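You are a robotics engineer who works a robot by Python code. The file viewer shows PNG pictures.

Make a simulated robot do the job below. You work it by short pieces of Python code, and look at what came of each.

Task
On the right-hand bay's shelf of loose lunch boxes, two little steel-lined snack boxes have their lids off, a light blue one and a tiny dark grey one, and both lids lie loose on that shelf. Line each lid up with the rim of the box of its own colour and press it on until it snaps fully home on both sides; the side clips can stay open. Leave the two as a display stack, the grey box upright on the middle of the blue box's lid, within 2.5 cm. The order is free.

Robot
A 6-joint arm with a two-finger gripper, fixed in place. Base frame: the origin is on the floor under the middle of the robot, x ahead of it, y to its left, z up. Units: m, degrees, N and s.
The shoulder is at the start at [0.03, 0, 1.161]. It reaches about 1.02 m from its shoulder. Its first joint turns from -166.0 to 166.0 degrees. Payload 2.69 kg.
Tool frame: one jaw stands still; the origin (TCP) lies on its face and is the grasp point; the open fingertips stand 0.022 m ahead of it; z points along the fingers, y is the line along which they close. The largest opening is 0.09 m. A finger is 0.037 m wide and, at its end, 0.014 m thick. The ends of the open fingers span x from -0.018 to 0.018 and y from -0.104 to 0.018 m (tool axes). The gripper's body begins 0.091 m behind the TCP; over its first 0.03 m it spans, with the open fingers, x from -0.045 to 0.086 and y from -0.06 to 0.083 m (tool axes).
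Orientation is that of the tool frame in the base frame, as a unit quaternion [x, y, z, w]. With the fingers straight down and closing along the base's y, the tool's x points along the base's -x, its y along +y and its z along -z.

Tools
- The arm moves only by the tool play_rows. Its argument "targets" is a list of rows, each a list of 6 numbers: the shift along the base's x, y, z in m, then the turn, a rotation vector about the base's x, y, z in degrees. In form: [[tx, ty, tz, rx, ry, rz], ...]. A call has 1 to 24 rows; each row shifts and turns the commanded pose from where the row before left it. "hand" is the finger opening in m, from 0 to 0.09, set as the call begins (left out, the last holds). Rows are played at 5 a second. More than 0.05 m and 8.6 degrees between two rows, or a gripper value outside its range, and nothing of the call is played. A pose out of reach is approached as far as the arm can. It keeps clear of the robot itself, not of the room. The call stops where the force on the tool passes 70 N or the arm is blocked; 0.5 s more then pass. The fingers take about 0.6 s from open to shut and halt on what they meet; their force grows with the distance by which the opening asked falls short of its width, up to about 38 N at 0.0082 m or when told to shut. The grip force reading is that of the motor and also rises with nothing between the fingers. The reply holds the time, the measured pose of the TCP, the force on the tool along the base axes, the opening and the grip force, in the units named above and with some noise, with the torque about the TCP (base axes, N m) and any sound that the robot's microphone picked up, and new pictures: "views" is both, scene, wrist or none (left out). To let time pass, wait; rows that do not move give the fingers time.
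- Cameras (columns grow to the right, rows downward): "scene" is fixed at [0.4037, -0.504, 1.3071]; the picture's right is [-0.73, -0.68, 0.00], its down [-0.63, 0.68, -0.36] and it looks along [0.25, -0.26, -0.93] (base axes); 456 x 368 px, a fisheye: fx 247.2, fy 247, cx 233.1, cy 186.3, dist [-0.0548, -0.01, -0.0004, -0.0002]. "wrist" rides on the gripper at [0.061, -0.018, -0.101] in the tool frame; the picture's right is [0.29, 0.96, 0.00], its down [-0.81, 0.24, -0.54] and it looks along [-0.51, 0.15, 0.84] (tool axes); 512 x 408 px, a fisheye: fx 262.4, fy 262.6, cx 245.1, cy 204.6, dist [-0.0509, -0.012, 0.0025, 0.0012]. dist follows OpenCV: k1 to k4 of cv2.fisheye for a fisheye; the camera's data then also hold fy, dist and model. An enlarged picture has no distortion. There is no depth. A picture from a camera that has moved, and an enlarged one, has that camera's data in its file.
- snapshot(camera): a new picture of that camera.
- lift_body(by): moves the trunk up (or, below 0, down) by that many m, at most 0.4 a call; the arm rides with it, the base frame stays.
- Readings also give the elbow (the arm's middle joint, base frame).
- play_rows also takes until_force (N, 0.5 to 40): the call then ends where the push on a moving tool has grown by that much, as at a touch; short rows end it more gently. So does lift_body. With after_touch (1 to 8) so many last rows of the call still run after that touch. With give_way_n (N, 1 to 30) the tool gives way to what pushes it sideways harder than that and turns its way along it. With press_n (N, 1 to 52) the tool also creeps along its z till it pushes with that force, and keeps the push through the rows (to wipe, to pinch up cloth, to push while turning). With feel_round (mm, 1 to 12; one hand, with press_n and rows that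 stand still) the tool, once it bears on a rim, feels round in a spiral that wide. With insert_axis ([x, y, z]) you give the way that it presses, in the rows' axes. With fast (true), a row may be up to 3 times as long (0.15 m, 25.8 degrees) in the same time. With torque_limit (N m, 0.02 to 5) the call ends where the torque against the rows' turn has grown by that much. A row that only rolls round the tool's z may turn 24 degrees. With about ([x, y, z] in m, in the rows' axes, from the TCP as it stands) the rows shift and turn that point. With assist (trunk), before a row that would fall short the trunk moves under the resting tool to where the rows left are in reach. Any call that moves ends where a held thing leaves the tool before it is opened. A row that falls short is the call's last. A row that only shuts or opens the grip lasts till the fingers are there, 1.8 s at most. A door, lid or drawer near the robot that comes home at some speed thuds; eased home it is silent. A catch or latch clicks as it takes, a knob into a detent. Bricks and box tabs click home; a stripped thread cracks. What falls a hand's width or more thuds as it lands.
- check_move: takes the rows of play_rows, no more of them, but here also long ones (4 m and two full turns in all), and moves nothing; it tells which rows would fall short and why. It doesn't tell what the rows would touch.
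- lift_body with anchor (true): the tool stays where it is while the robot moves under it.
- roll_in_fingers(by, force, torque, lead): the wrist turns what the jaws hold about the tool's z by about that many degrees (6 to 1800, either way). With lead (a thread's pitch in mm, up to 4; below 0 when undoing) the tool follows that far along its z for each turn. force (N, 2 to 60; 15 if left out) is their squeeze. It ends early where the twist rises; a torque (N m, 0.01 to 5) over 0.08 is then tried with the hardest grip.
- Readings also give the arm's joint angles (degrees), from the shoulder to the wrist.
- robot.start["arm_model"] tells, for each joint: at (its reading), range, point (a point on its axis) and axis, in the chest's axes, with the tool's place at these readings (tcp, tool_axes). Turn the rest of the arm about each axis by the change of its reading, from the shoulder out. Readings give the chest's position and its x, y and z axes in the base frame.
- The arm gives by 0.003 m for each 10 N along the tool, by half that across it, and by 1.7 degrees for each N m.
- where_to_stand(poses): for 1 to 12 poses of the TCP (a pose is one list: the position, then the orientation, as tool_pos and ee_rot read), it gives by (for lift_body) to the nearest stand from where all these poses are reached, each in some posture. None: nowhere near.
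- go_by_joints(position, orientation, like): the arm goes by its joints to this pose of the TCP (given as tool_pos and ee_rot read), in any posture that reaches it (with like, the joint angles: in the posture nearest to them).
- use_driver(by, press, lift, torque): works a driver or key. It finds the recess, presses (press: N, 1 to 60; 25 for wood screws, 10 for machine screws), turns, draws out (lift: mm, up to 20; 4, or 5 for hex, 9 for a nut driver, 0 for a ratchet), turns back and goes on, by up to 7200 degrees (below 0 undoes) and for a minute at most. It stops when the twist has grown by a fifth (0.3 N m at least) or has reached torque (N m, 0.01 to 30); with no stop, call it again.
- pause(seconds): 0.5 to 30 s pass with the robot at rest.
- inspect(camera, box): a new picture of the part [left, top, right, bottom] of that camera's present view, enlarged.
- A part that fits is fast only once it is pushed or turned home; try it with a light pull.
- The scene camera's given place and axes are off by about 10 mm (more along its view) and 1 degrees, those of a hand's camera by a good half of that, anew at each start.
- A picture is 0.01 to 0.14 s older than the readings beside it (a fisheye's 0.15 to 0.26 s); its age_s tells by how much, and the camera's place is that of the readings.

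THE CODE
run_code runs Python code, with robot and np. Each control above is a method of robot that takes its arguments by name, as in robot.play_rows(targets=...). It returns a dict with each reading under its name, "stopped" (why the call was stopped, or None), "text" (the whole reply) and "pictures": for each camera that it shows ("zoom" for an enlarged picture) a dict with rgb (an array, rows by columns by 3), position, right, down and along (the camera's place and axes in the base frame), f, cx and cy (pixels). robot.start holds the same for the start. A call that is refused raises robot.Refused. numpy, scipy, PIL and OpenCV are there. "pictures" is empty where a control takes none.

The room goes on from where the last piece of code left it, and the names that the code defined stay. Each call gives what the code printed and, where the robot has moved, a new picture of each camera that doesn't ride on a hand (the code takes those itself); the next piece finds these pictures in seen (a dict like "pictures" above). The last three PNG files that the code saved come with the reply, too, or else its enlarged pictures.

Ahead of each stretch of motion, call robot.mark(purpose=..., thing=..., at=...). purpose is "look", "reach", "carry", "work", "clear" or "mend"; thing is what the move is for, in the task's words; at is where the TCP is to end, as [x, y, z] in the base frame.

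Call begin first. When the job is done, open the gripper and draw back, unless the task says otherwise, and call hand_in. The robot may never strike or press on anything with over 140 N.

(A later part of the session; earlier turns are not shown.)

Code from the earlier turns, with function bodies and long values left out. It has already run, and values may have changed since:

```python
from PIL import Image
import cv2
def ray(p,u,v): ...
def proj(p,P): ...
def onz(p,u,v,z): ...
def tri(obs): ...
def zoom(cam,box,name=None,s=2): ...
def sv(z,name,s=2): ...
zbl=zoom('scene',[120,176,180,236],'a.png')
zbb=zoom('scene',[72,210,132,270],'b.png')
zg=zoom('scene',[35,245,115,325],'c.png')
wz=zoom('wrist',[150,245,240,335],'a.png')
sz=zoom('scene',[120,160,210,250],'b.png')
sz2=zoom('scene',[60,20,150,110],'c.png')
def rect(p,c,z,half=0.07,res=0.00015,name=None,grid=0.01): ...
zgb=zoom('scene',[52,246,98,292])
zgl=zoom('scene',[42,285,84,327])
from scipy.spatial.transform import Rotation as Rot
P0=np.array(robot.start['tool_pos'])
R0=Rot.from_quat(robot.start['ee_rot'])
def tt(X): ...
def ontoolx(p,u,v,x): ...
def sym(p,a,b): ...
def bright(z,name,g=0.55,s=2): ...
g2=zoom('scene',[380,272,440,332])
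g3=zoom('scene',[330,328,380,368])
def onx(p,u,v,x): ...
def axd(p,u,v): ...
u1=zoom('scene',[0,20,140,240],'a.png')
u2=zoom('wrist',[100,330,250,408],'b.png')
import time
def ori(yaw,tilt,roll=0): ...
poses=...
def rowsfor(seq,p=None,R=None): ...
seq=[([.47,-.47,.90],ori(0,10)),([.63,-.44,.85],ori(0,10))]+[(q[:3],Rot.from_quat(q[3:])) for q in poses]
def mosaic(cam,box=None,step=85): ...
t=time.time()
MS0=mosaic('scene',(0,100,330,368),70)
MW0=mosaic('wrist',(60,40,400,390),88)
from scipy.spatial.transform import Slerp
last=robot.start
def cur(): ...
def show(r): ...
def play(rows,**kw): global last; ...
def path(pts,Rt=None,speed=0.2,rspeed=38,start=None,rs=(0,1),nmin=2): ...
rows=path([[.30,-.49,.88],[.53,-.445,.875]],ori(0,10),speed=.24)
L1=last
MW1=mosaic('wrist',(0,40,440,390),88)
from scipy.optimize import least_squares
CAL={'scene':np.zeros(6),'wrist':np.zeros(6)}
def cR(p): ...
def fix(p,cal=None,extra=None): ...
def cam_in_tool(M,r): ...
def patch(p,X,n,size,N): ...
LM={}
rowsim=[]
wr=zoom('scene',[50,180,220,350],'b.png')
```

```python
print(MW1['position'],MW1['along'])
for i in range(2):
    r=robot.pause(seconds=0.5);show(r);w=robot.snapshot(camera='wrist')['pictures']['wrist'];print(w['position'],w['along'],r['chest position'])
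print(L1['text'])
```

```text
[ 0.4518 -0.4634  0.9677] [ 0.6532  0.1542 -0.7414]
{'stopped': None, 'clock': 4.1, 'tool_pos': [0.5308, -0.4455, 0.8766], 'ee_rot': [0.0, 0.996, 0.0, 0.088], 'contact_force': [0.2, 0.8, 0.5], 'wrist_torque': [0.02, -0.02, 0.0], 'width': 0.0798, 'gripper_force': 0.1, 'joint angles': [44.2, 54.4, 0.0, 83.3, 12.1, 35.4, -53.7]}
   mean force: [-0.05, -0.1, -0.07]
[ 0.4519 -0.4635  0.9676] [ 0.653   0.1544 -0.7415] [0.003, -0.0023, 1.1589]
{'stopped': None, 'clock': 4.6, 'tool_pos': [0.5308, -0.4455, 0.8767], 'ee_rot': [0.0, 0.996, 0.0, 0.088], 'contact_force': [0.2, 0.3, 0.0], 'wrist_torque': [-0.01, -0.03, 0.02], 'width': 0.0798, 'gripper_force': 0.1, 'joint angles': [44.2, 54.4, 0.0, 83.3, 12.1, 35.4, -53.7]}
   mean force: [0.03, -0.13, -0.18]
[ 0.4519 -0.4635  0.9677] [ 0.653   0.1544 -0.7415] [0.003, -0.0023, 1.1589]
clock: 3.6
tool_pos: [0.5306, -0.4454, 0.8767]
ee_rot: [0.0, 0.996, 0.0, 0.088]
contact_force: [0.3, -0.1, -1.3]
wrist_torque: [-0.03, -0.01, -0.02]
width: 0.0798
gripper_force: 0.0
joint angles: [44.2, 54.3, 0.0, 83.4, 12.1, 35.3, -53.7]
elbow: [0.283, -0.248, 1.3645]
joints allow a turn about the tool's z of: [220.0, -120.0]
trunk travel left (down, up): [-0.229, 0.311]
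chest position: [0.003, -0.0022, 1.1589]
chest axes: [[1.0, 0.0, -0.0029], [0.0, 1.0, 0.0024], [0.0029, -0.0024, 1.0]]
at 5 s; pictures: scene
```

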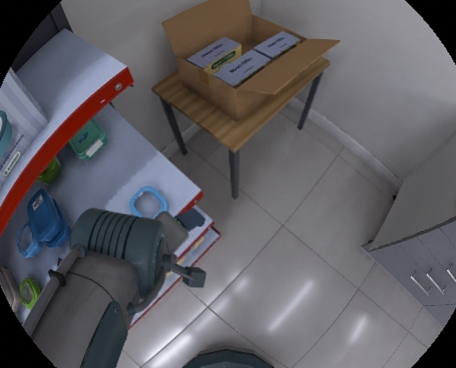

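```python
def gray(a): return cv2.GaussianBlur(cv2.cvtColor(a,cv2.COLOR_RGB2GRAY).astype(np.float32),(0,0),1.5)
def match(Mref,M,X,n,s,srch=2.0):
    N=80;T,a,b=patch(fix(Mref),X,n,s,N);N2=int(N*srch);S,_,_=patch(fix(M),X,n,s*N2/N,N2)
    c=cv2.matchTemplate(gray(S),gray(T),cv2.TM_CCOEFF_NORMED);i,j=np.unravel_index(c.argmax(),c.shape)
    di=dj=0
    if 0<i<c.shape[0]-1 and 0<j<c.shape[1]-1:
        di=.5*(c[i-1,j]-c[i+1,j])/(c[i-1,j]-2*c[i,j]+c[i+1,j]);dj=.5*(c[i,j-1]-c[i,j+1])/(c[i,j-1]-2*c[i,j]+c[i,j+1])
    Y=np.array(X)+(i+di-(N2-N)/2)*s/N*a+(j+dj-(N2-N)/2)*s/N*b
    return proj(fix(M),Y)[0],c.max()
PICS={'S0':MS0,'W0':MW0,'W1':MW1}
LM['m1']=(tri([(MW0,891,1356),(MW1,641,680)])[0],[-1,0,0],.009)
LM['fish']=(LM['fish'][0]+[.012,0,0],[0,0,1],.045)
LM['bento']=(tri([(MS0,765,1290),(MW1,1440,660)])[0]+[0,0,-.0],[-1,0,0],.05)
vis={'A':['W0','S0'],'B':['W0','S0'],'C':['W0','W1'],'D':['W0','S0','W1'],'m1':['W1','W0','S0'],'s2':['W1','W0','S0'],'s3':['W1','W0'],'fish':['S0','W0','W1'],'bento':['W1','S0']}
LM['D']=(LM['D'][0],[0,0,1],.03);LM['s2']=(LM['s2'][0],[-1,0,0],.018)
OBS=[]
def domatch():
    global OBS
    OBS=[]
    for k,vs in vis.items():
        X,n,s=LM[k];OBS.append((k,vs[0],proj(fix(PICS[vs[0]]),X)[0]))
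        for v in vs[1:]:
            uv,c=match(PICS[vs[0]],PICS[v],X,n,s,3.4 if k in('s2','D') else 2.5);print(k,v,uv.round(1),round(float(c),2),end='; ')
            OBS.append((k,v,uv))
domatch()
def BA():
    keys=list(vis);
    def res(x):
        cal={'scene':x[:6],'wrist':x[6:12]};F={v:fix(M,cal) for v,M in PICS.items()};P=x[12:].reshape(-1,3);r=[]
        for k,v,uv in OBS: r+=list((proj(F[v],P[keys.index(k)])[0]-uv)/0.7)
        for k in 'ABCD': r.append(P[keys.index(k),2]/.001)
        r+=list(x[:12]/np.array([.008,.008,.015,.015,.015,.015,.005,.005,.006,.008,.008,.008]))
        return np.array(r)
    x0=np.r_[CAL['scene'],CAL['wrist'],np.concatenate([LM[k][0] for k in keys])]
    s=least_squares(res,x0,loss='soft_l1',x_scale=.001);C=np.linalg.inv(s.jac.T@s.jac)
    print('\n',s.x[:12].round(4),'\n',np.sqrt(np.diag(C))[:12].round(4));print(s.fun[:2*len(OBS)].round(1))
    return s,keys
s,keys=BA()
for k,P in zip(keys,s.x[12:].reshape(-1,3)): print(k,P.round(4))
```

```text
A S0 [1415.2 1132.4] 0.97; B S0 [1041.9 1537.8] 0.88; C W1 [2176.2  467.6] 0.99; D S0 [1022.5  801.4] 0.98; D W1 [655.  611.6] 0.99; m1 W0 [ 891.  1359.4] 0.99; m1 S0 [ 961.8 1021.6] 0.95; s2 W0 [976.7 978.7] 0.91; s2 S0 [1050.6 1140.3] 0.97; s3 W0 [1040.5  789.5] 0.89; fish W0 [ 976.4 1817.6] 0.98; fish W1 [ 890.5 1686.9] 0.97; bento S0 [ 766.6 1285.1] 0.88; 
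 [ 0.0058  0.0074 -0.0038  0.004  -0.0159  0.0129 -0.     -0.0044  0.0097
  0.0002  0.0008 -0.008 ] 
 [0.0058 0.0043 0.0037 0.0031 0.0032 0.0022 0.0046 0.0046 0.0059 0.0037
 0.0018 0.0021]
[ 0.  -0.1 -0.1 -0.1 -0.1  0.2  0.1  0.2 -0.  -0.2 -0.1  0.2  0.1 -0.5
 -0.1 -0.2  0.   0.2  0.2 -0.1 -0.8  0.3  0.   0.2 -0.3  0.2  0.2 -0.1
 -0.   0.3 -0.   0.   0.  -0.  -0.  -0.1  0.9  0.2 -0.4 -0.2  0.2 -0.
  0.1 -0.4]
A [ 0.4014 -0.8722  0.    ]
B [ 3.981e-01 -2.752e-01 -1.000e-04]
C [3.957e-01 3.257e-01 1.000e-04]
D [ 1.0047e+00 -8.7160e-01  1.0000e-04]
m1 [ 0.5938 -0.5566  0.746 ]
s2 [ 0.5943 -0.5683  0.4248]
s3 [ 0.5953 -0.5683  0.109 ]
fish [ 0.9654 -0.4548  0.8067]
bento [ 0.6379 -0.3581  0.5334]
at 5 s; pictures: none, as the robot has not moved
```

```python
CAL['scene']=s.x[:6].copy();CAL['wrist']=s.x[6:12].copy()
for k,P in zip(keys,s.x[12:].reshape(-1,3)): LM[k]=(P,)+LM[k][1:]
def crop(M,l,t,r,b,s=2,g=.6,grid=50,cl=True):
    im=(255*(M['rgb'][t:b,l:r]/255.)**g).astype(np.uint8)
    if cl:
        lab=cv2.cvtColor(im,cv2.COLOR_RGB2LAB);lab[...,0]=cv2.createCLAHE(3,(3,3)).apply(lab[...,0]);im=cv2.cvtColor(lab,cv2.COLOR_LAB2RGB)
    im=cv2.resize(im,None,fx=s,fy=s,interpolation=cv2.INTER_CUBIC)
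    if grid:
        for u in range(-(-l//grid)*grid,r,grid):
            cv2.putText(im,str(u),(int((u-l)*s),10),0,.35,(255,255,0))
            for v in range(-(-t//grid)*grid,b,grid): cv2.circle(im,(int((u-l+.5)*s),int((v-t+.5)*s)),1,(255,255,0),-1)
        for v in range(-(-t//grid)*grid,b,grid): cv2.putText(im,str(v),(0,int((v-t)*s)),0,.35,(255,255,0))
    return im
def save(im,n): Image.fromarray(im).save(n)
save(np.hstack([crop(MW0,100,520,400,1140),crop(MW1,200,520,500,1140)]),'a.png')
save(crop(MW1,1200,700,1600,1560,1.5),'b.png')
save(crop(MW1,0,1300,500,1800,2),'c.png')
```

```text
at 5 s; pictures: a.png, b.png, c.png
```

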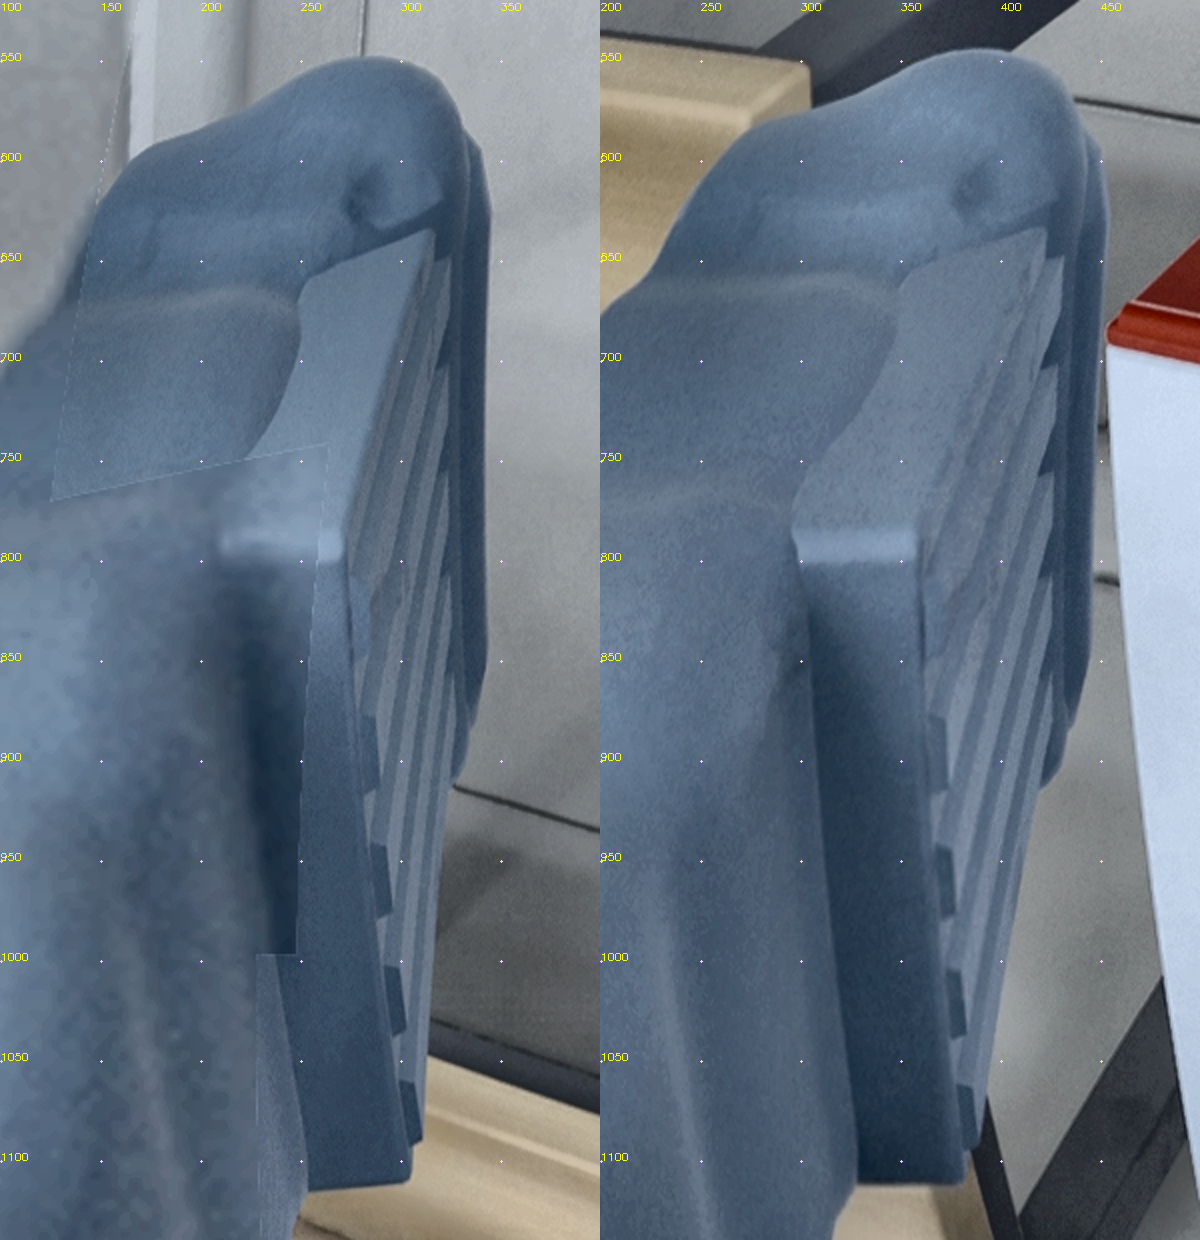

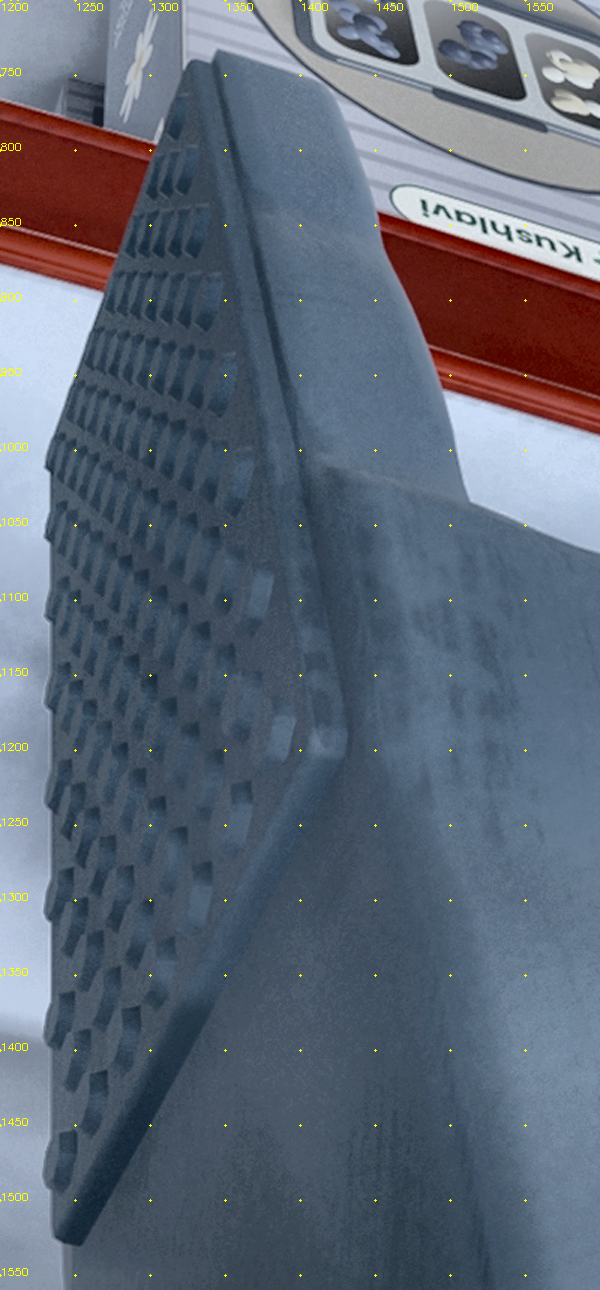

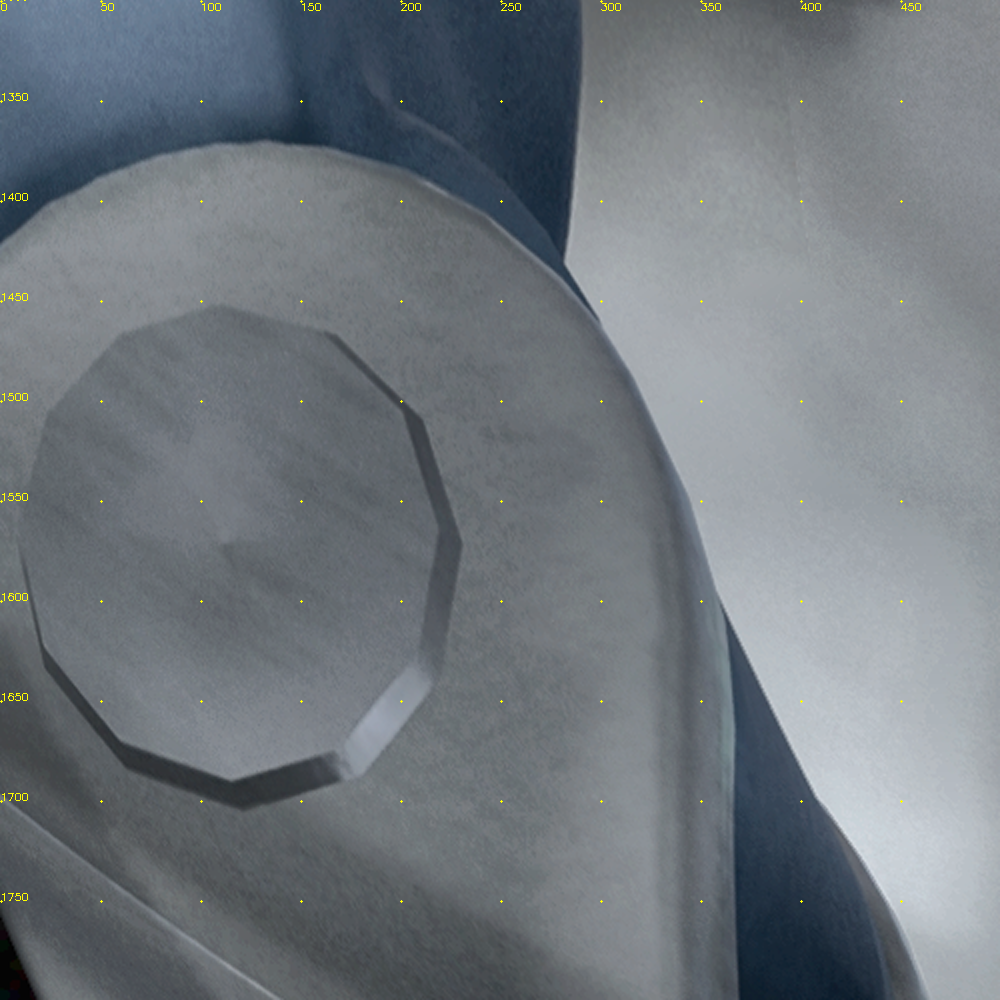

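```python
U,_,Vt=np.linalg.svd(cam_in_tool(MW0,robot.start)[1]+cam_in_tool(MW1,L1)[1]);Rm=U@Vt;c0=np.array([.061,-.018,-.101])
print('cam offset est (tool)',(c0+Rm@CAL['wrist'][:3]).round(4))
def toolcam(M,c=None):
    q=dict(M);R=Rm@Rot.from_rotvec(CAL['wrist'][3:]).as_matrix();q['position']=c0+Rm@CAL['wrist'][:3] if c is None else np.array(c);q['right'],q['down'],q['along']=R.T;return q
def symt(q,a,b):
    o=q['position'];d1=ray(q,*a);d2=ray(q,*b);d1/=np.linalg.norm(d1[1:]);d2/=np.linalg.norm(d2[1:]);t=-2*o[0]/(d1[0]+d2[0]);return (o+t*d1).round(4),(o+t*d2).round(4)
q=toolcam(MW1,c0)
print('fix back',symt(q,(1408,1203),(1237,1527)))
print('fix tip',symt(q,(1327,740),(1233,990)))
print('finger tip corner',onx(q,1345,735,.0185),onx(q,1410,752,.0185))
print('mov back 90',symt(q,(271,795),(304,1111)),' 80',symt(q,(358,793),(381,1112)))
for n,a,b in[('front',(317,634),(423,633)),('rib1',(325,649),(431,648))]:
    print(n,onx(q,*a,.015).round(4),onx(q,*b,.015).round(4))
print('pivot dir',[onx(q,111,1571,x).round(4) for x in(.02,.025,.03)])
for uv in[(330,567),(360,550),(390,543),(415,549),(432,563),(441,585),(450,595),(453,630),(449,740),(444,850),(432,890),(420,912)]:
    d=ray(q,*uv);print(uv,onx(q,*uv,.0185).round(4),onx(q,*uv,.015).round(4),onx(q,*uv,-.015).round(4),onx(q,*uv,-.0185).round(4))
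```

```text
cam offset est (tool) [ 0.0595 -0.0176 -0.0904]
fix back (array([ 0.0169,  0.0064, -0.0427]), array([-0.0169,  0.0065, -0.0427]))
fix tip (array([0.0169, 0.0065, 0.0352]), array([-0.0169,  0.0061,  0.0353]))
finger tip corner [0.0185     0.00790527 0.03386902] [0.0185     0.01568459 0.03507607]
mov back 90 (array([ 0.0153, -0.0791, -0.0289]), array([-0.0153, -0.0791, -0.0289]))  80 (array([ 0.0154, -0.0721, -0.0256]), array([-0.0154, -0.072 , -0.0255]))
front [ 0.015  -0.0985  0.0025] [ 0.015  -0.0875  0.0078]
rib1 [ 0.015  -0.0948 -0.0006] [ 0.015  -0.0843  0.0045]
pivot dir [array([ 0.02  , -0.0463, -0.0882]), array([ 0.025 , -0.0428, -0.0898]), array([ 0.03  , -0.0394, -0.0913])]
(330, 567) [ 0.0185 -0.1049  0.0126] [ 0.015 -0.112  0.022] [-0.015  -0.1733  0.1021] [-0.0185 -0.1805  0.1115]
(360, 550) [ 0.0185 -0.1055  0.0195] [ 0.015  -0.1127  0.0294] [-0.015  -0.1745  0.1145] [-0.0185 -0.1817  0.1244]
(390, 543) [ 0.0185 -0.1037  0.0235] [ 0.015  -0.1107  0.0337] [-0.015  -0.1712  0.1216] [-0.0185 -0.1783  0.1318]
(415, 549) [ 0.0185 -0.0993  0.0227] [ 0.015  -0.106   0.0329] [-0.015  -0.1634  0.1203] [-0.0185 -0.1701  0.1305]
(432, 563) [ 0.0185 -0.0942  0.019 ] [ 0.015  -0.1005  0.0289] [-0.015  -0.1543  0.1137] [-0.0185 -0.1606  0.1235]
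(441, 585) [ 0.0185 -0.0888  0.0128] [ 0.015  -0.0946  0.0222] [-0.015  -0.1446  0.1025] [-0.0185 -0.1504  0.1119]
(450, 595) [ 0.0185 -0.086   0.0105] [ 0.015  -0.0916  0.0196] [-0.015  -0.1396  0.0983] [-0.0185 -0.1452  0.1075]
(453, 630) [ 0.0185 -0.0799  0.0016] [ 0.015  -0.085   0.0101] [-0.015  -0.1287  0.0825] [-0.0185 -0.1338  0.091 ]
(449, 740) [ 0.0185 -0.0667 -0.0199] [ 0.015  -0.0707 -0.0132] [-0.015  -0.1051  0.0441] [-0.0185 -0.1091  0.0508]
(444, 850) [ 0.0185 -0.0579 -0.0348] [ 0.015  -0.0612 -0.0294] [-0.015  -0.0894  0.0173] [-0.0185 -0.0927  0.0228]
(432, 890) [ 0.0185 -0.056  -0.0395] [ 0.015  -0.0592 -0.0345] [-0.015  -0.086   0.0089] [-0.0185 -0.0891  0.014 ]
(420, 912) [ 0.0185 -0.0554 -0.0421] [ 0.015  -0.0585 -0.0373] [-0.015  -0.0849  0.0043] [-0.0185 -0.088   0.0092]
at 5 s; pictures: none, as the robot has not moved
```

```python
g3['cam']='scene';g2['cam']='scene'
def Ttool(M):
    R=cR(M)@Rm.T;return np.array(M['position'])-R@c0,R
X,e=tri([(fix(MW0),1233,990),(fix(g3),183/2,250/2)]);print(X,e,tt(X),np.linalg.norm(X-fix(MW0)['position']),np.linalg.norm(np.array([-.0169,.0062,.0352])-c0))
print(tt(fix(MW0)['position']),fix(MS0)['position'])
# scene ray on tool plane x=-0.017
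for n,pp,uv in[('fix tip',g3,(183,250)),('fix outer',g3,(146,300)),('mov tip',g2,(214,50)),('mov outer',g2,(245,37)),('mov inner',g2,(228,77)),('pivot',g2,(375,238))]:
    print(n,ontoolx(fix(pp),uv[0]/2,uv[1]/2,-.017).round(4),ontoolx(pp,uv[0]/2,uv[1]/2,-.017).round(4))
```

```text
[ 0.22283309 -0.51629127  1.00755134] [np.float64(8.77100208235836e-05), np.float64(8.771002082366708e-05)] [-0.00958698  0.00165485  0.02693291] 0.13686360052858887 0.15875922020468608
[ 0.05760633 -0.01919335 -0.0904641 ] [ 0.39383772 -0.50189271  1.30796371]
fix tip [-0.017   0.0024  0.0138] [-0.017  -0.0042  0.0203]
fix outer [-0.017   0.0103  0.0152] [-0.017   0.0039  0.0217]
mov tip [-0.017  -0.0933 -0.0012] [-0.017  -0.1033  0.0053]
mov outer [-0.017  -0.1019 -0.0136] [-0.017  -0.1123 -0.0073]
mov inner [-0.017  -0.0818 -0.0159] [-0.017  -0.0913 -0.0096]
pivot [-0.017  -0.0443 -0.0888] [-0.017  -0.0521 -0.0836]
at 5 s; pictures: none, as the robot has not moved
```

```python
FP=[((1408,1203),1,0),((1237,1527),-1,0),((1327,740),1,1),((1233,990),-1,1)]
fin=np.array([.0145,-.045])
def BA():
    keys=list(vis)
    def res(x):
        cal={'scene':x[:6],'wrist':x[6:12]};F={v:fix(M,cal) for v,M in PICS.items()};P=x[14:].reshape(-1,3);r=[]
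        for k,v,uv in OBS: r+=list((proj(F[v],P[keys.index(k)])[0]-uv)/0.7)
        p,R=Ttool(MW0)
        for uv,sg,tip in FP: r+=list((proj(F['W0'],p+R@[sg*x[12],.0003,.022 if tip else x[13]])[0]-uv)/2.)
        r+=list((proj(fix(g3,cal),p+R@[-x[12],.0003,.022])[0]-[183/2,250/2])/1.)
        for k in 'ABCD': r.append(P[keys.index(k),2]/.001)
        r+=list(x[:12]/np.array([.008,.008,.015,.015,.015,.015,.005,.005,.01,.008,.008,.008]))
        return np.array(r)
    x0=np.r_[CAL['scene'],CAL['wrist'],fin,np.concatenate([LM[k][0] for k in keys])]
    s=least_squares(res,x0,loss='soft_l1',x_scale=.001);C=np.linalg.inv(s.jac.T@s.jac)
    print('\n',s.x[:14].round(4),'\n',np.sqrt(np.diag(C))[:14].round(4));print(s.fun[:2*len(OBS)+14].round(1))
    return s,keys
np.set_printoptions(suppress=True,linewidth=160)
s,keys=BA()
CAL['scene']=s.x[:6].copy();CAL['wrist']=s.x[6:12].copy();fin=s.x[12:14]
for k,P in zip(keys,s.x[14:].reshape(-1,3)): LM[k]=(P,)+LM[k][1:];print(k,P.round(4))
print('cam in tool',toolcam(MW0)['position'])
for z_ in (sz,sz2,u1,wr,zbl,zbb,zgb,zgl,zg): z_['cam']='scene'
for z_ in (wz,u2): z_['cam']='wrist'
print('upper tab',tri([(fix(u2),322/2,773/2),(fix(sz2),809/2,771/2)]))
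print('corner',tri([(fix(wz),216/2,283/2),(fix(sz),836/2,304/2),(fix(MW1),454,693)]))
print('lower tab',onx(fix(wz),285/2,150/2,.594))
for x in (.69,.70,.71):
    print(x,onx(fix(sz2),755/2,645/2,x),onx(fix(sz2),808/2,742/2,x-.003),onx(fix(sz2),725/2,760/2,x-.004),onx(fix(u1),65/2,911/2,x))
p1,R1=Ttool(MW1);print(p1,L1['tool_pos'])
```

```text
[ 0.0044  0.0003 -0.0056  0.0055 -0.0189  0.014  -0.005   0.0027  0.0108 -0.0014  0.001  -0.0078  0.0144 -0.0439] 
 [0.0011 0.0012 0.0008 0.0023 0.0022 0.0015 0.0002 0.0003 0.0012 0.0015 0.0016 0.0019 0.0002 0.0007]
[ 0.  -0.4 -0.4 -0.3  0.1 -0.2 -0.1 -0.2  0.8 -1.4 -1.2  0.9 -0.4 -1.   0.4  0.1  0.5  1.2  0.2 -0.3 -1.2  0.4 -0.6  0.2 -0.4  0.4  0.2 -0.2  0.3  0.7 -0.1
  0.   0.1 -0.   0.1 -0.   0.6  1.2 -0.3 -0.5  0.2 -0.   0.1 -0.4  0.2  0.3 -0.7 -0.3 -0.2 -0.3  1.   0.5  0.2 -0.1  0.1  0.1  0.4  0.2]
A [ 0.4112 -0.8752  0.0001]
B [ 0.408  -0.2764  0.0001]
C [0.4048 0.3265 0.0004]
D [ 1.0165 -0.8752  0.0002]
m1 [ 0.6011 -0.5593  0.7504]
s2 [ 0.602  -0.5706  0.4298]
s3 [ 0.6033 -0.5703  0.1151]
fish [ 0.9742 -0.4575  0.811 ]
bento [ 0.6465 -0.3601  0.5357]
cam in tool [ 0.05184058 -0.02046047 -0.09332475]
upper tab (array([ 0.70573076, -0.59342152,  1.05539816]), [np.float64(0.0013220490672036318), np.float64(0.00132204906720363)])
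corner (array([ 0.60394623, -0.59732144,  0.76273844]), [np.float64(0.0005074649003957931), np.float64(0.0004879326986906121), np.float64(0.00036869656216878907)])
lower tab [ 0.594      -0.59183966  0.72963607]
0.69 [ 0.69       -0.59461199  1.10968147] [ 0.687      -0.59349407  1.07940666] [ 0.686      -0.56895505  1.09050595] [ 0.69       -0.24049682  1.10887889]
0.7 [ 0.7        -0.59767988  1.10272376] [ 0.697      -0.59655511  1.07132566] [ 0.696      -0.57117203  1.0827834 ] [ 0.7        -0.23139999  1.10189361]
0.71 [ 0.71       -0.60074778  1.09576606] [ 0.707      -0.59961615  1.06324466] [ 0.706      -0.57338901  1.07506086] [ 0.71       -0.22230315  1.09490833]
[ 0.52949315 -0.44537022  0.87890416] [0.5306, -0.4454, 0.8767]
at 5 s; pictures: none, as the robot has not moved
```

```python
rect(fix(MW1),[.668,-.482],0.774,half=.08,res=.00017,name='a.png');rect(fix(zbl),[.668,-.482],0.774,half=.08,res=.00017,name='b.png')
AM=robot.start['arm_model']
def fk(q,r):
    pts=np.array(AM['point'],float);ax=np.array(AM['axis'],float);tcp=np.array(AM['tcp'],float);T=np.array(AM['tool_axes'],float)
    for i in range(7):
        if i==2: continue
        R=Rot.from_rotvec(ax[i]/np.linalg.norm(ax[i])*np.radians(q[i]-AM['at'][i]))
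        pts[i+1:]=R.apply(pts[i+1:]-pts[i])+pts[i] if i<6 else pts[i+1:];ax[i+1:]=R.apply(ax[i+1:]) if i<6 else ax[i+1:];tcp=R.apply(tcp-pts[i])+pts[i];T=R.apply(T)
    A=np.array(r['chest axes']);o=np.array(r['chest position']);return pts@A+o,ax@A,tcp@A+o,T@A
pts,ax,tcp,T=fk(L1['joint angles'],L1);print(pts[5],ax[5],tcp)
wc=p1-R1[:,2]*.238;a=ax[5];e1=np.cross(a,[0,0,1]);e1/=np.linalg.norm(e1);e2=np.cross(a,e1)
im=cv2.resize(wr['rgb'],None,fx=2,fy=2);th=np.linspace(0,2*np.pi,60)
for h in(-.035,0,.035):
    uv=proj(fix(wr),wc+h*a+.034*(np.cos(th)[:,None]*e1+np.sin(th)[:,None]*e2))*2;cv2.polylines(im,[uv.astype(np.int32)],True,(255,255,0),1)
save(im,'c.png')
```

```text
[ 0.48572287 -0.44090605  1.11315405] [0.79305593 0.59292702 0.13971832] [ 0.52789301 -0.44204496  0.87891841]
at 5 s; pictures: a.png, b.png, c.png
```

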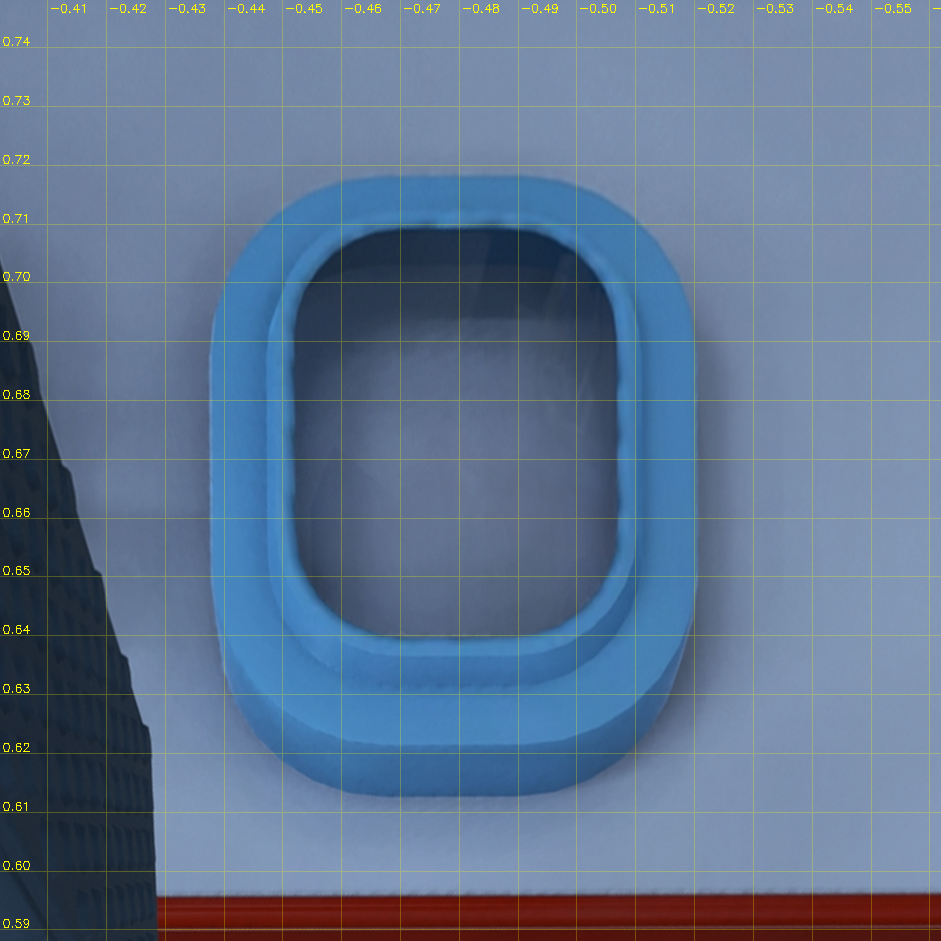

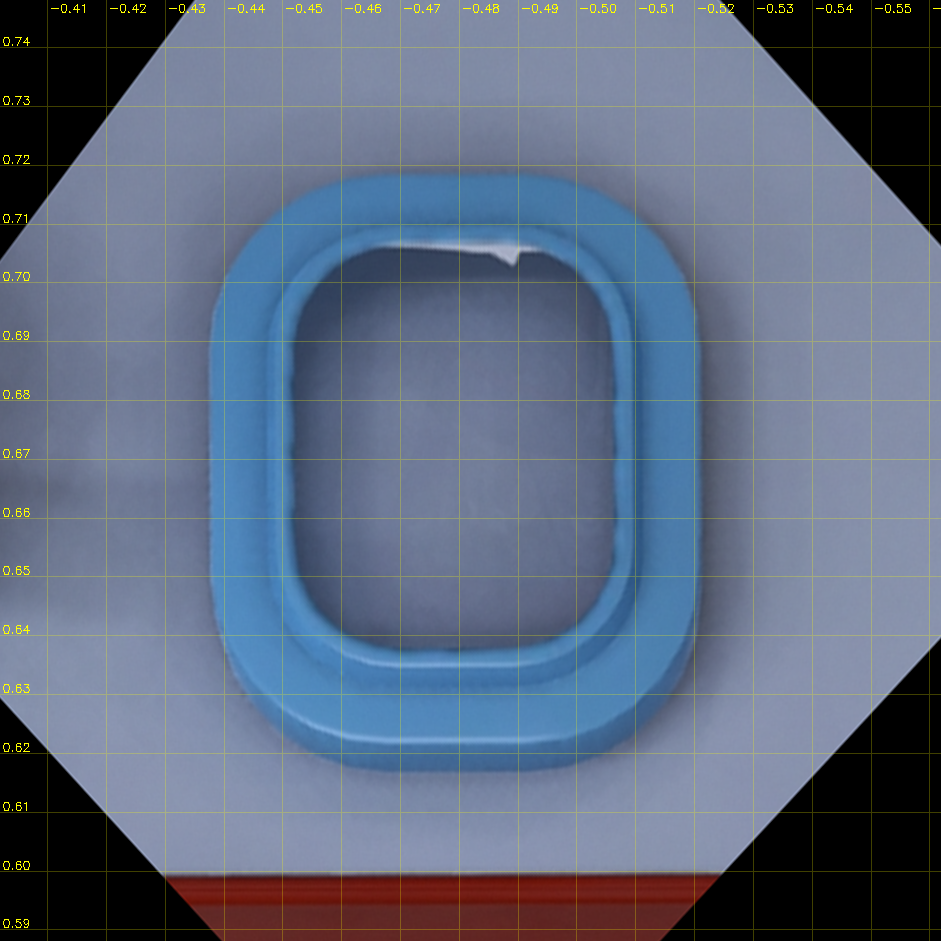

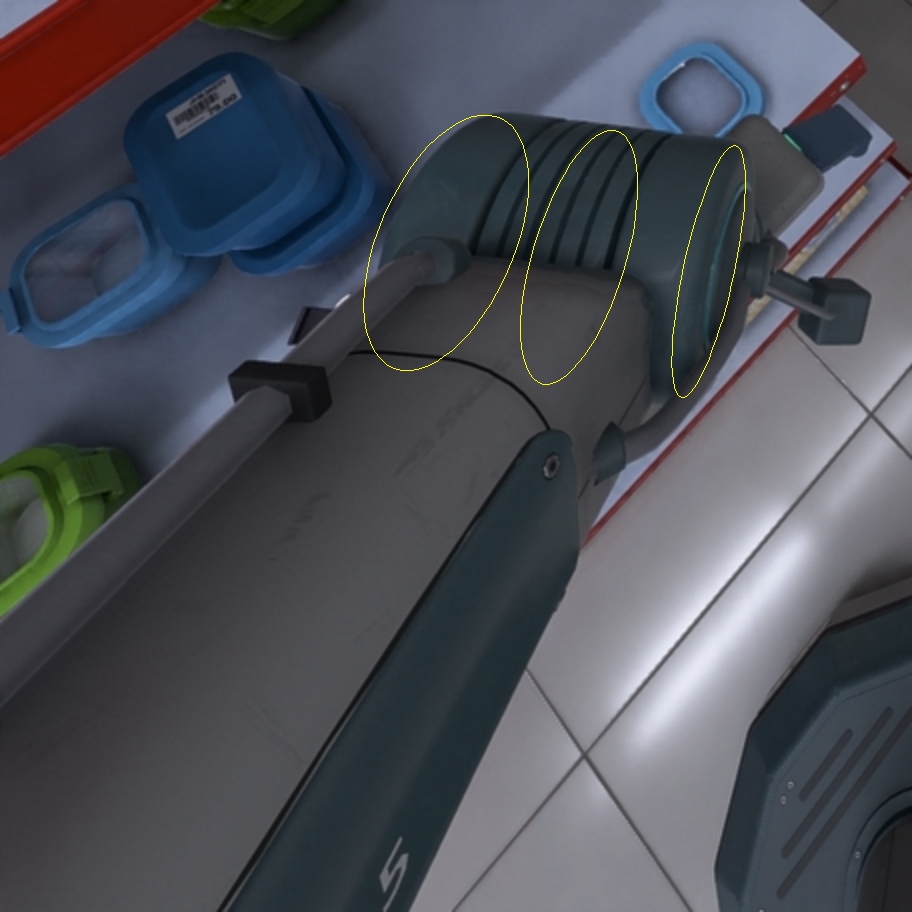

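```python
def sideview(p,T,x,y0=-.125,y1=-.06,z0=-.04,z1=.03,res=.0001):
    pp,R=T;Y,Z=np.meshgrid(np.arange(y0,y1,res),np.arange(z0,z1,res))
    uv=proj(p,pp+np.c_[np.full(Y.size,x),Y.ravel(),Z.ravel()]@R.T).astype(np.float32)
    im=cv2.remap(p['rgb'],uv[:,0].reshape(Y.shape),uv[:,1].reshape(Y.shape),cv2.INTER_CUBIC)
    im=(255*(im/255.)**.55).astype(np.uint8);lab=cv2.cvtColor(im,cv2.COLOR_RGB2LAB);lab[...,0]=cv2.createCLAHE(3,(3,3)).apply(lab[...,0]);im=cv2.cvtColor(lab,cv2.COLOR_LAB2RGB)
    for y in np.arange(np.ceil(y0*200),y1*200)/200:
        if round(y*200)%2==0: cv2.putText(im,'%d'%round(y*1000),(int((y-y0)/res),12),0,.4,(255,255,0))
        for z in np.arange(np.ceil(z0*200),z1*200)/200:
            cv2.circle(im,(int((y-y0)/res),int((z-z0)/res)),1,(255,255,0),-1);cv2.putText(im,'%d'%round(z*1000),(0,int((z-z0)/res)),0,.4,(255,255,0))
    return im
save(np.hstack([sideview(fix(MW0),Ttool(MW0),.015),sideview(fix(g2),Ttool(MW0),-.015)]),'a.png')
save(np.hstack([sideview(fix(MW0),Ttool(MW0),-.015),sideview(fix(MW1),Ttool(MW1),.015)]),'b.png')
save(np.hstack([sideview(fix(MW1),Ttool(MW1),.015,-.015,.05),sideview(fix(g3),Ttool(MW0),-.015,-.015,.05)]),'c.png')
```

```text
at 5 s; pictures: a.png, b.png, c.png
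```

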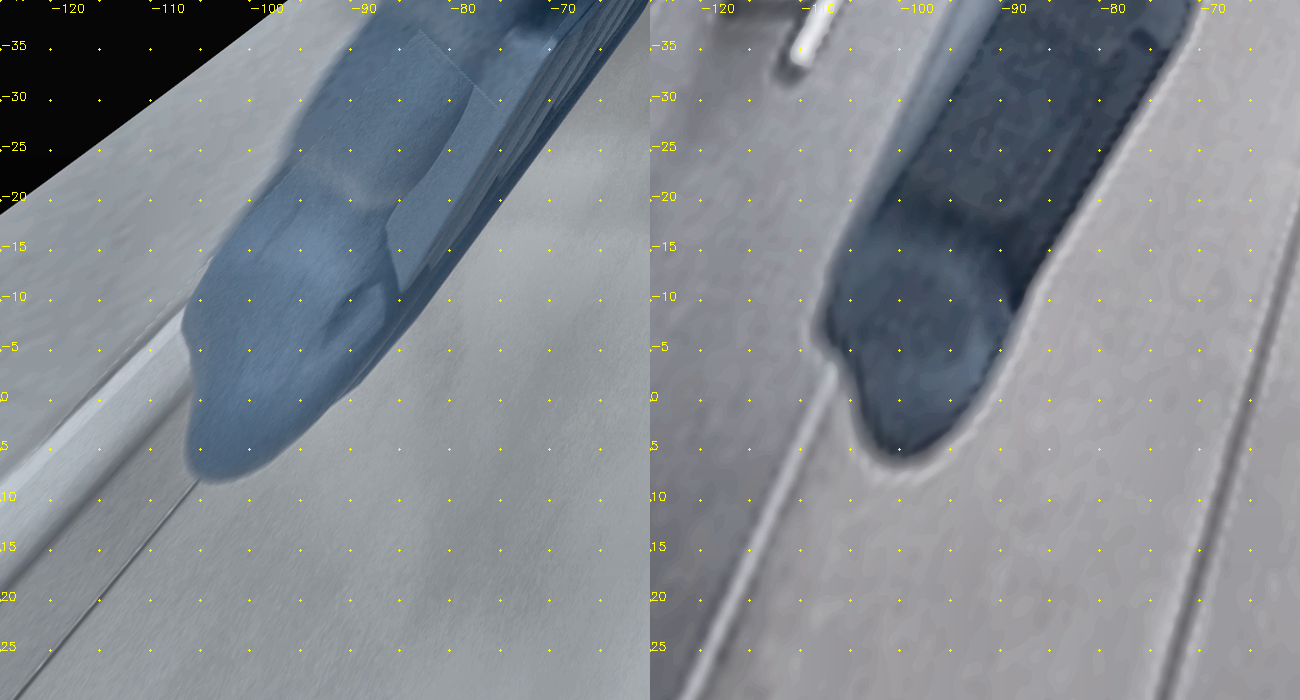

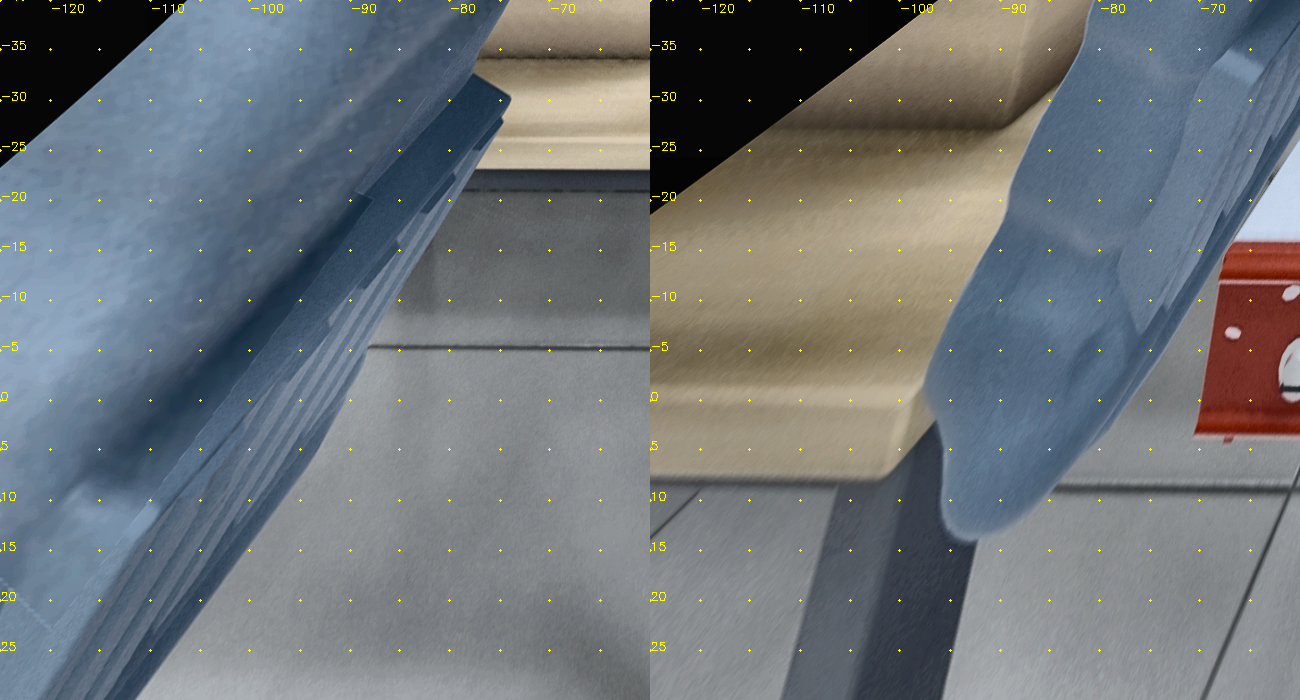

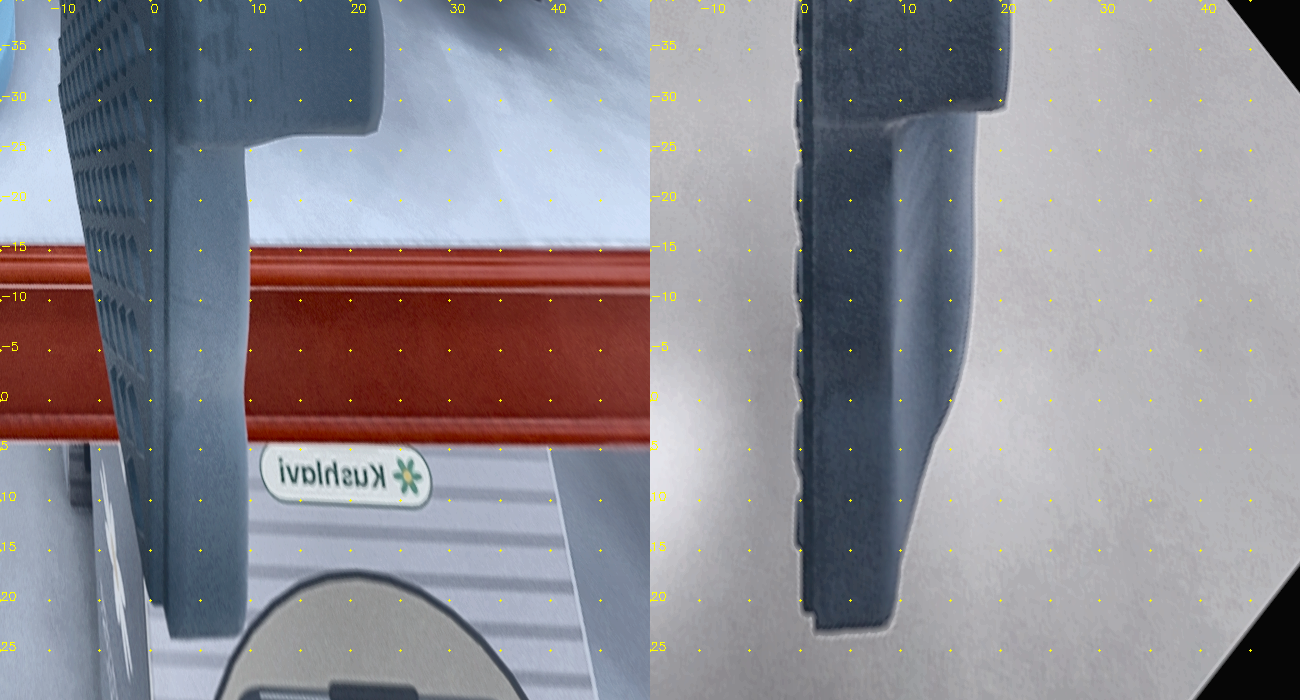

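```python
def rr(a,b,r,n=160):
    # half sizes a (long), b ; returns pts, normals
    segs=[];per=4*(a-r)+4*(b-r)+2*np.pi*r;s=np.arange(n)*per/n;P=[];Nn=[]
    parts=[]
    for k,(cx,cy) in enumerate([(a-r,b-r),(-(a-r),b-r),(-(a-r),-(b-r)),(a-r,-(b-r))]):
        for t in np.linspace(k*np.pi/2,(k+1)*np.pi/2,40): parts.append([cx+r*np.cos(t),cy+r*np.sin(t),np.cos(t),np.sin(t)])
    A=np.array(parts+[parts[0]]);L=np.r_[0,np.cumsum(np.linalg.norm(np.diff(A[:,:2],axis=0),axis=1))];s=np.arange(n)*L[-1]/n
    Q=np.c_[[np.interp(s,L,A[:,k]) for k in range(4)]].T
    return Q[:,:2],Q[:,2:]
def curve(c,yaw,a,b,r,dz=0,n=160,R=None):
    P,N=rr(a,b,r,n);R=R or Rot.from_euler('z',yaw,degrees=True)
    return R.apply(np.c_[P,np.full(len(P),dz)])+c,R.apply(np.c_[N,np.zeros(len(P))])
def overlay(p,curves,name=None,size=900,pad=.25,g=.8):
    uvs=[proj(p,c) for c in curves];A=np.vstack(uvs);lo=A.min(0);hi=A.max(0);m=(lo+hi)/2;h=(hi-lo).max()*(.5+pad);s=size/(2*h)
    M=np.array([[s,0,-(m[0]-h)*s],[0,s,-(m[1]-h)*s]]);im=cv2.warpAffine(p['rgb'],M,(size,size),flags=cv2.INTER_CUBIC);im=(255*(im/255.)**g).astype(np.uint8)
    cols=[(255,255,0),(255,60,60),(0,255,0),(255,0,255),(0,255,255),(255,160,0)]
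    for i,uv in enumerate(uvs):
        for u,v in (uv-(m-h))*s: cv2.circle(im,(int(round(u*4)),int(round(v*4))),4,cols[i%6],-1,cv2.LINE_AA,2)
    if name: save(im,name)
    return im
rect(fix(zbb),[.68,-.335],0.808,half=.085,res=.00018,name='a.png')
rect(fix(zgb),[.69,-.215],0.798,name='b.png');rect(fix(MW1),[.69,-.215],0.798,name='c.png');
```

```text
at 5 s; pictures: a.png, b.png, c.png
```

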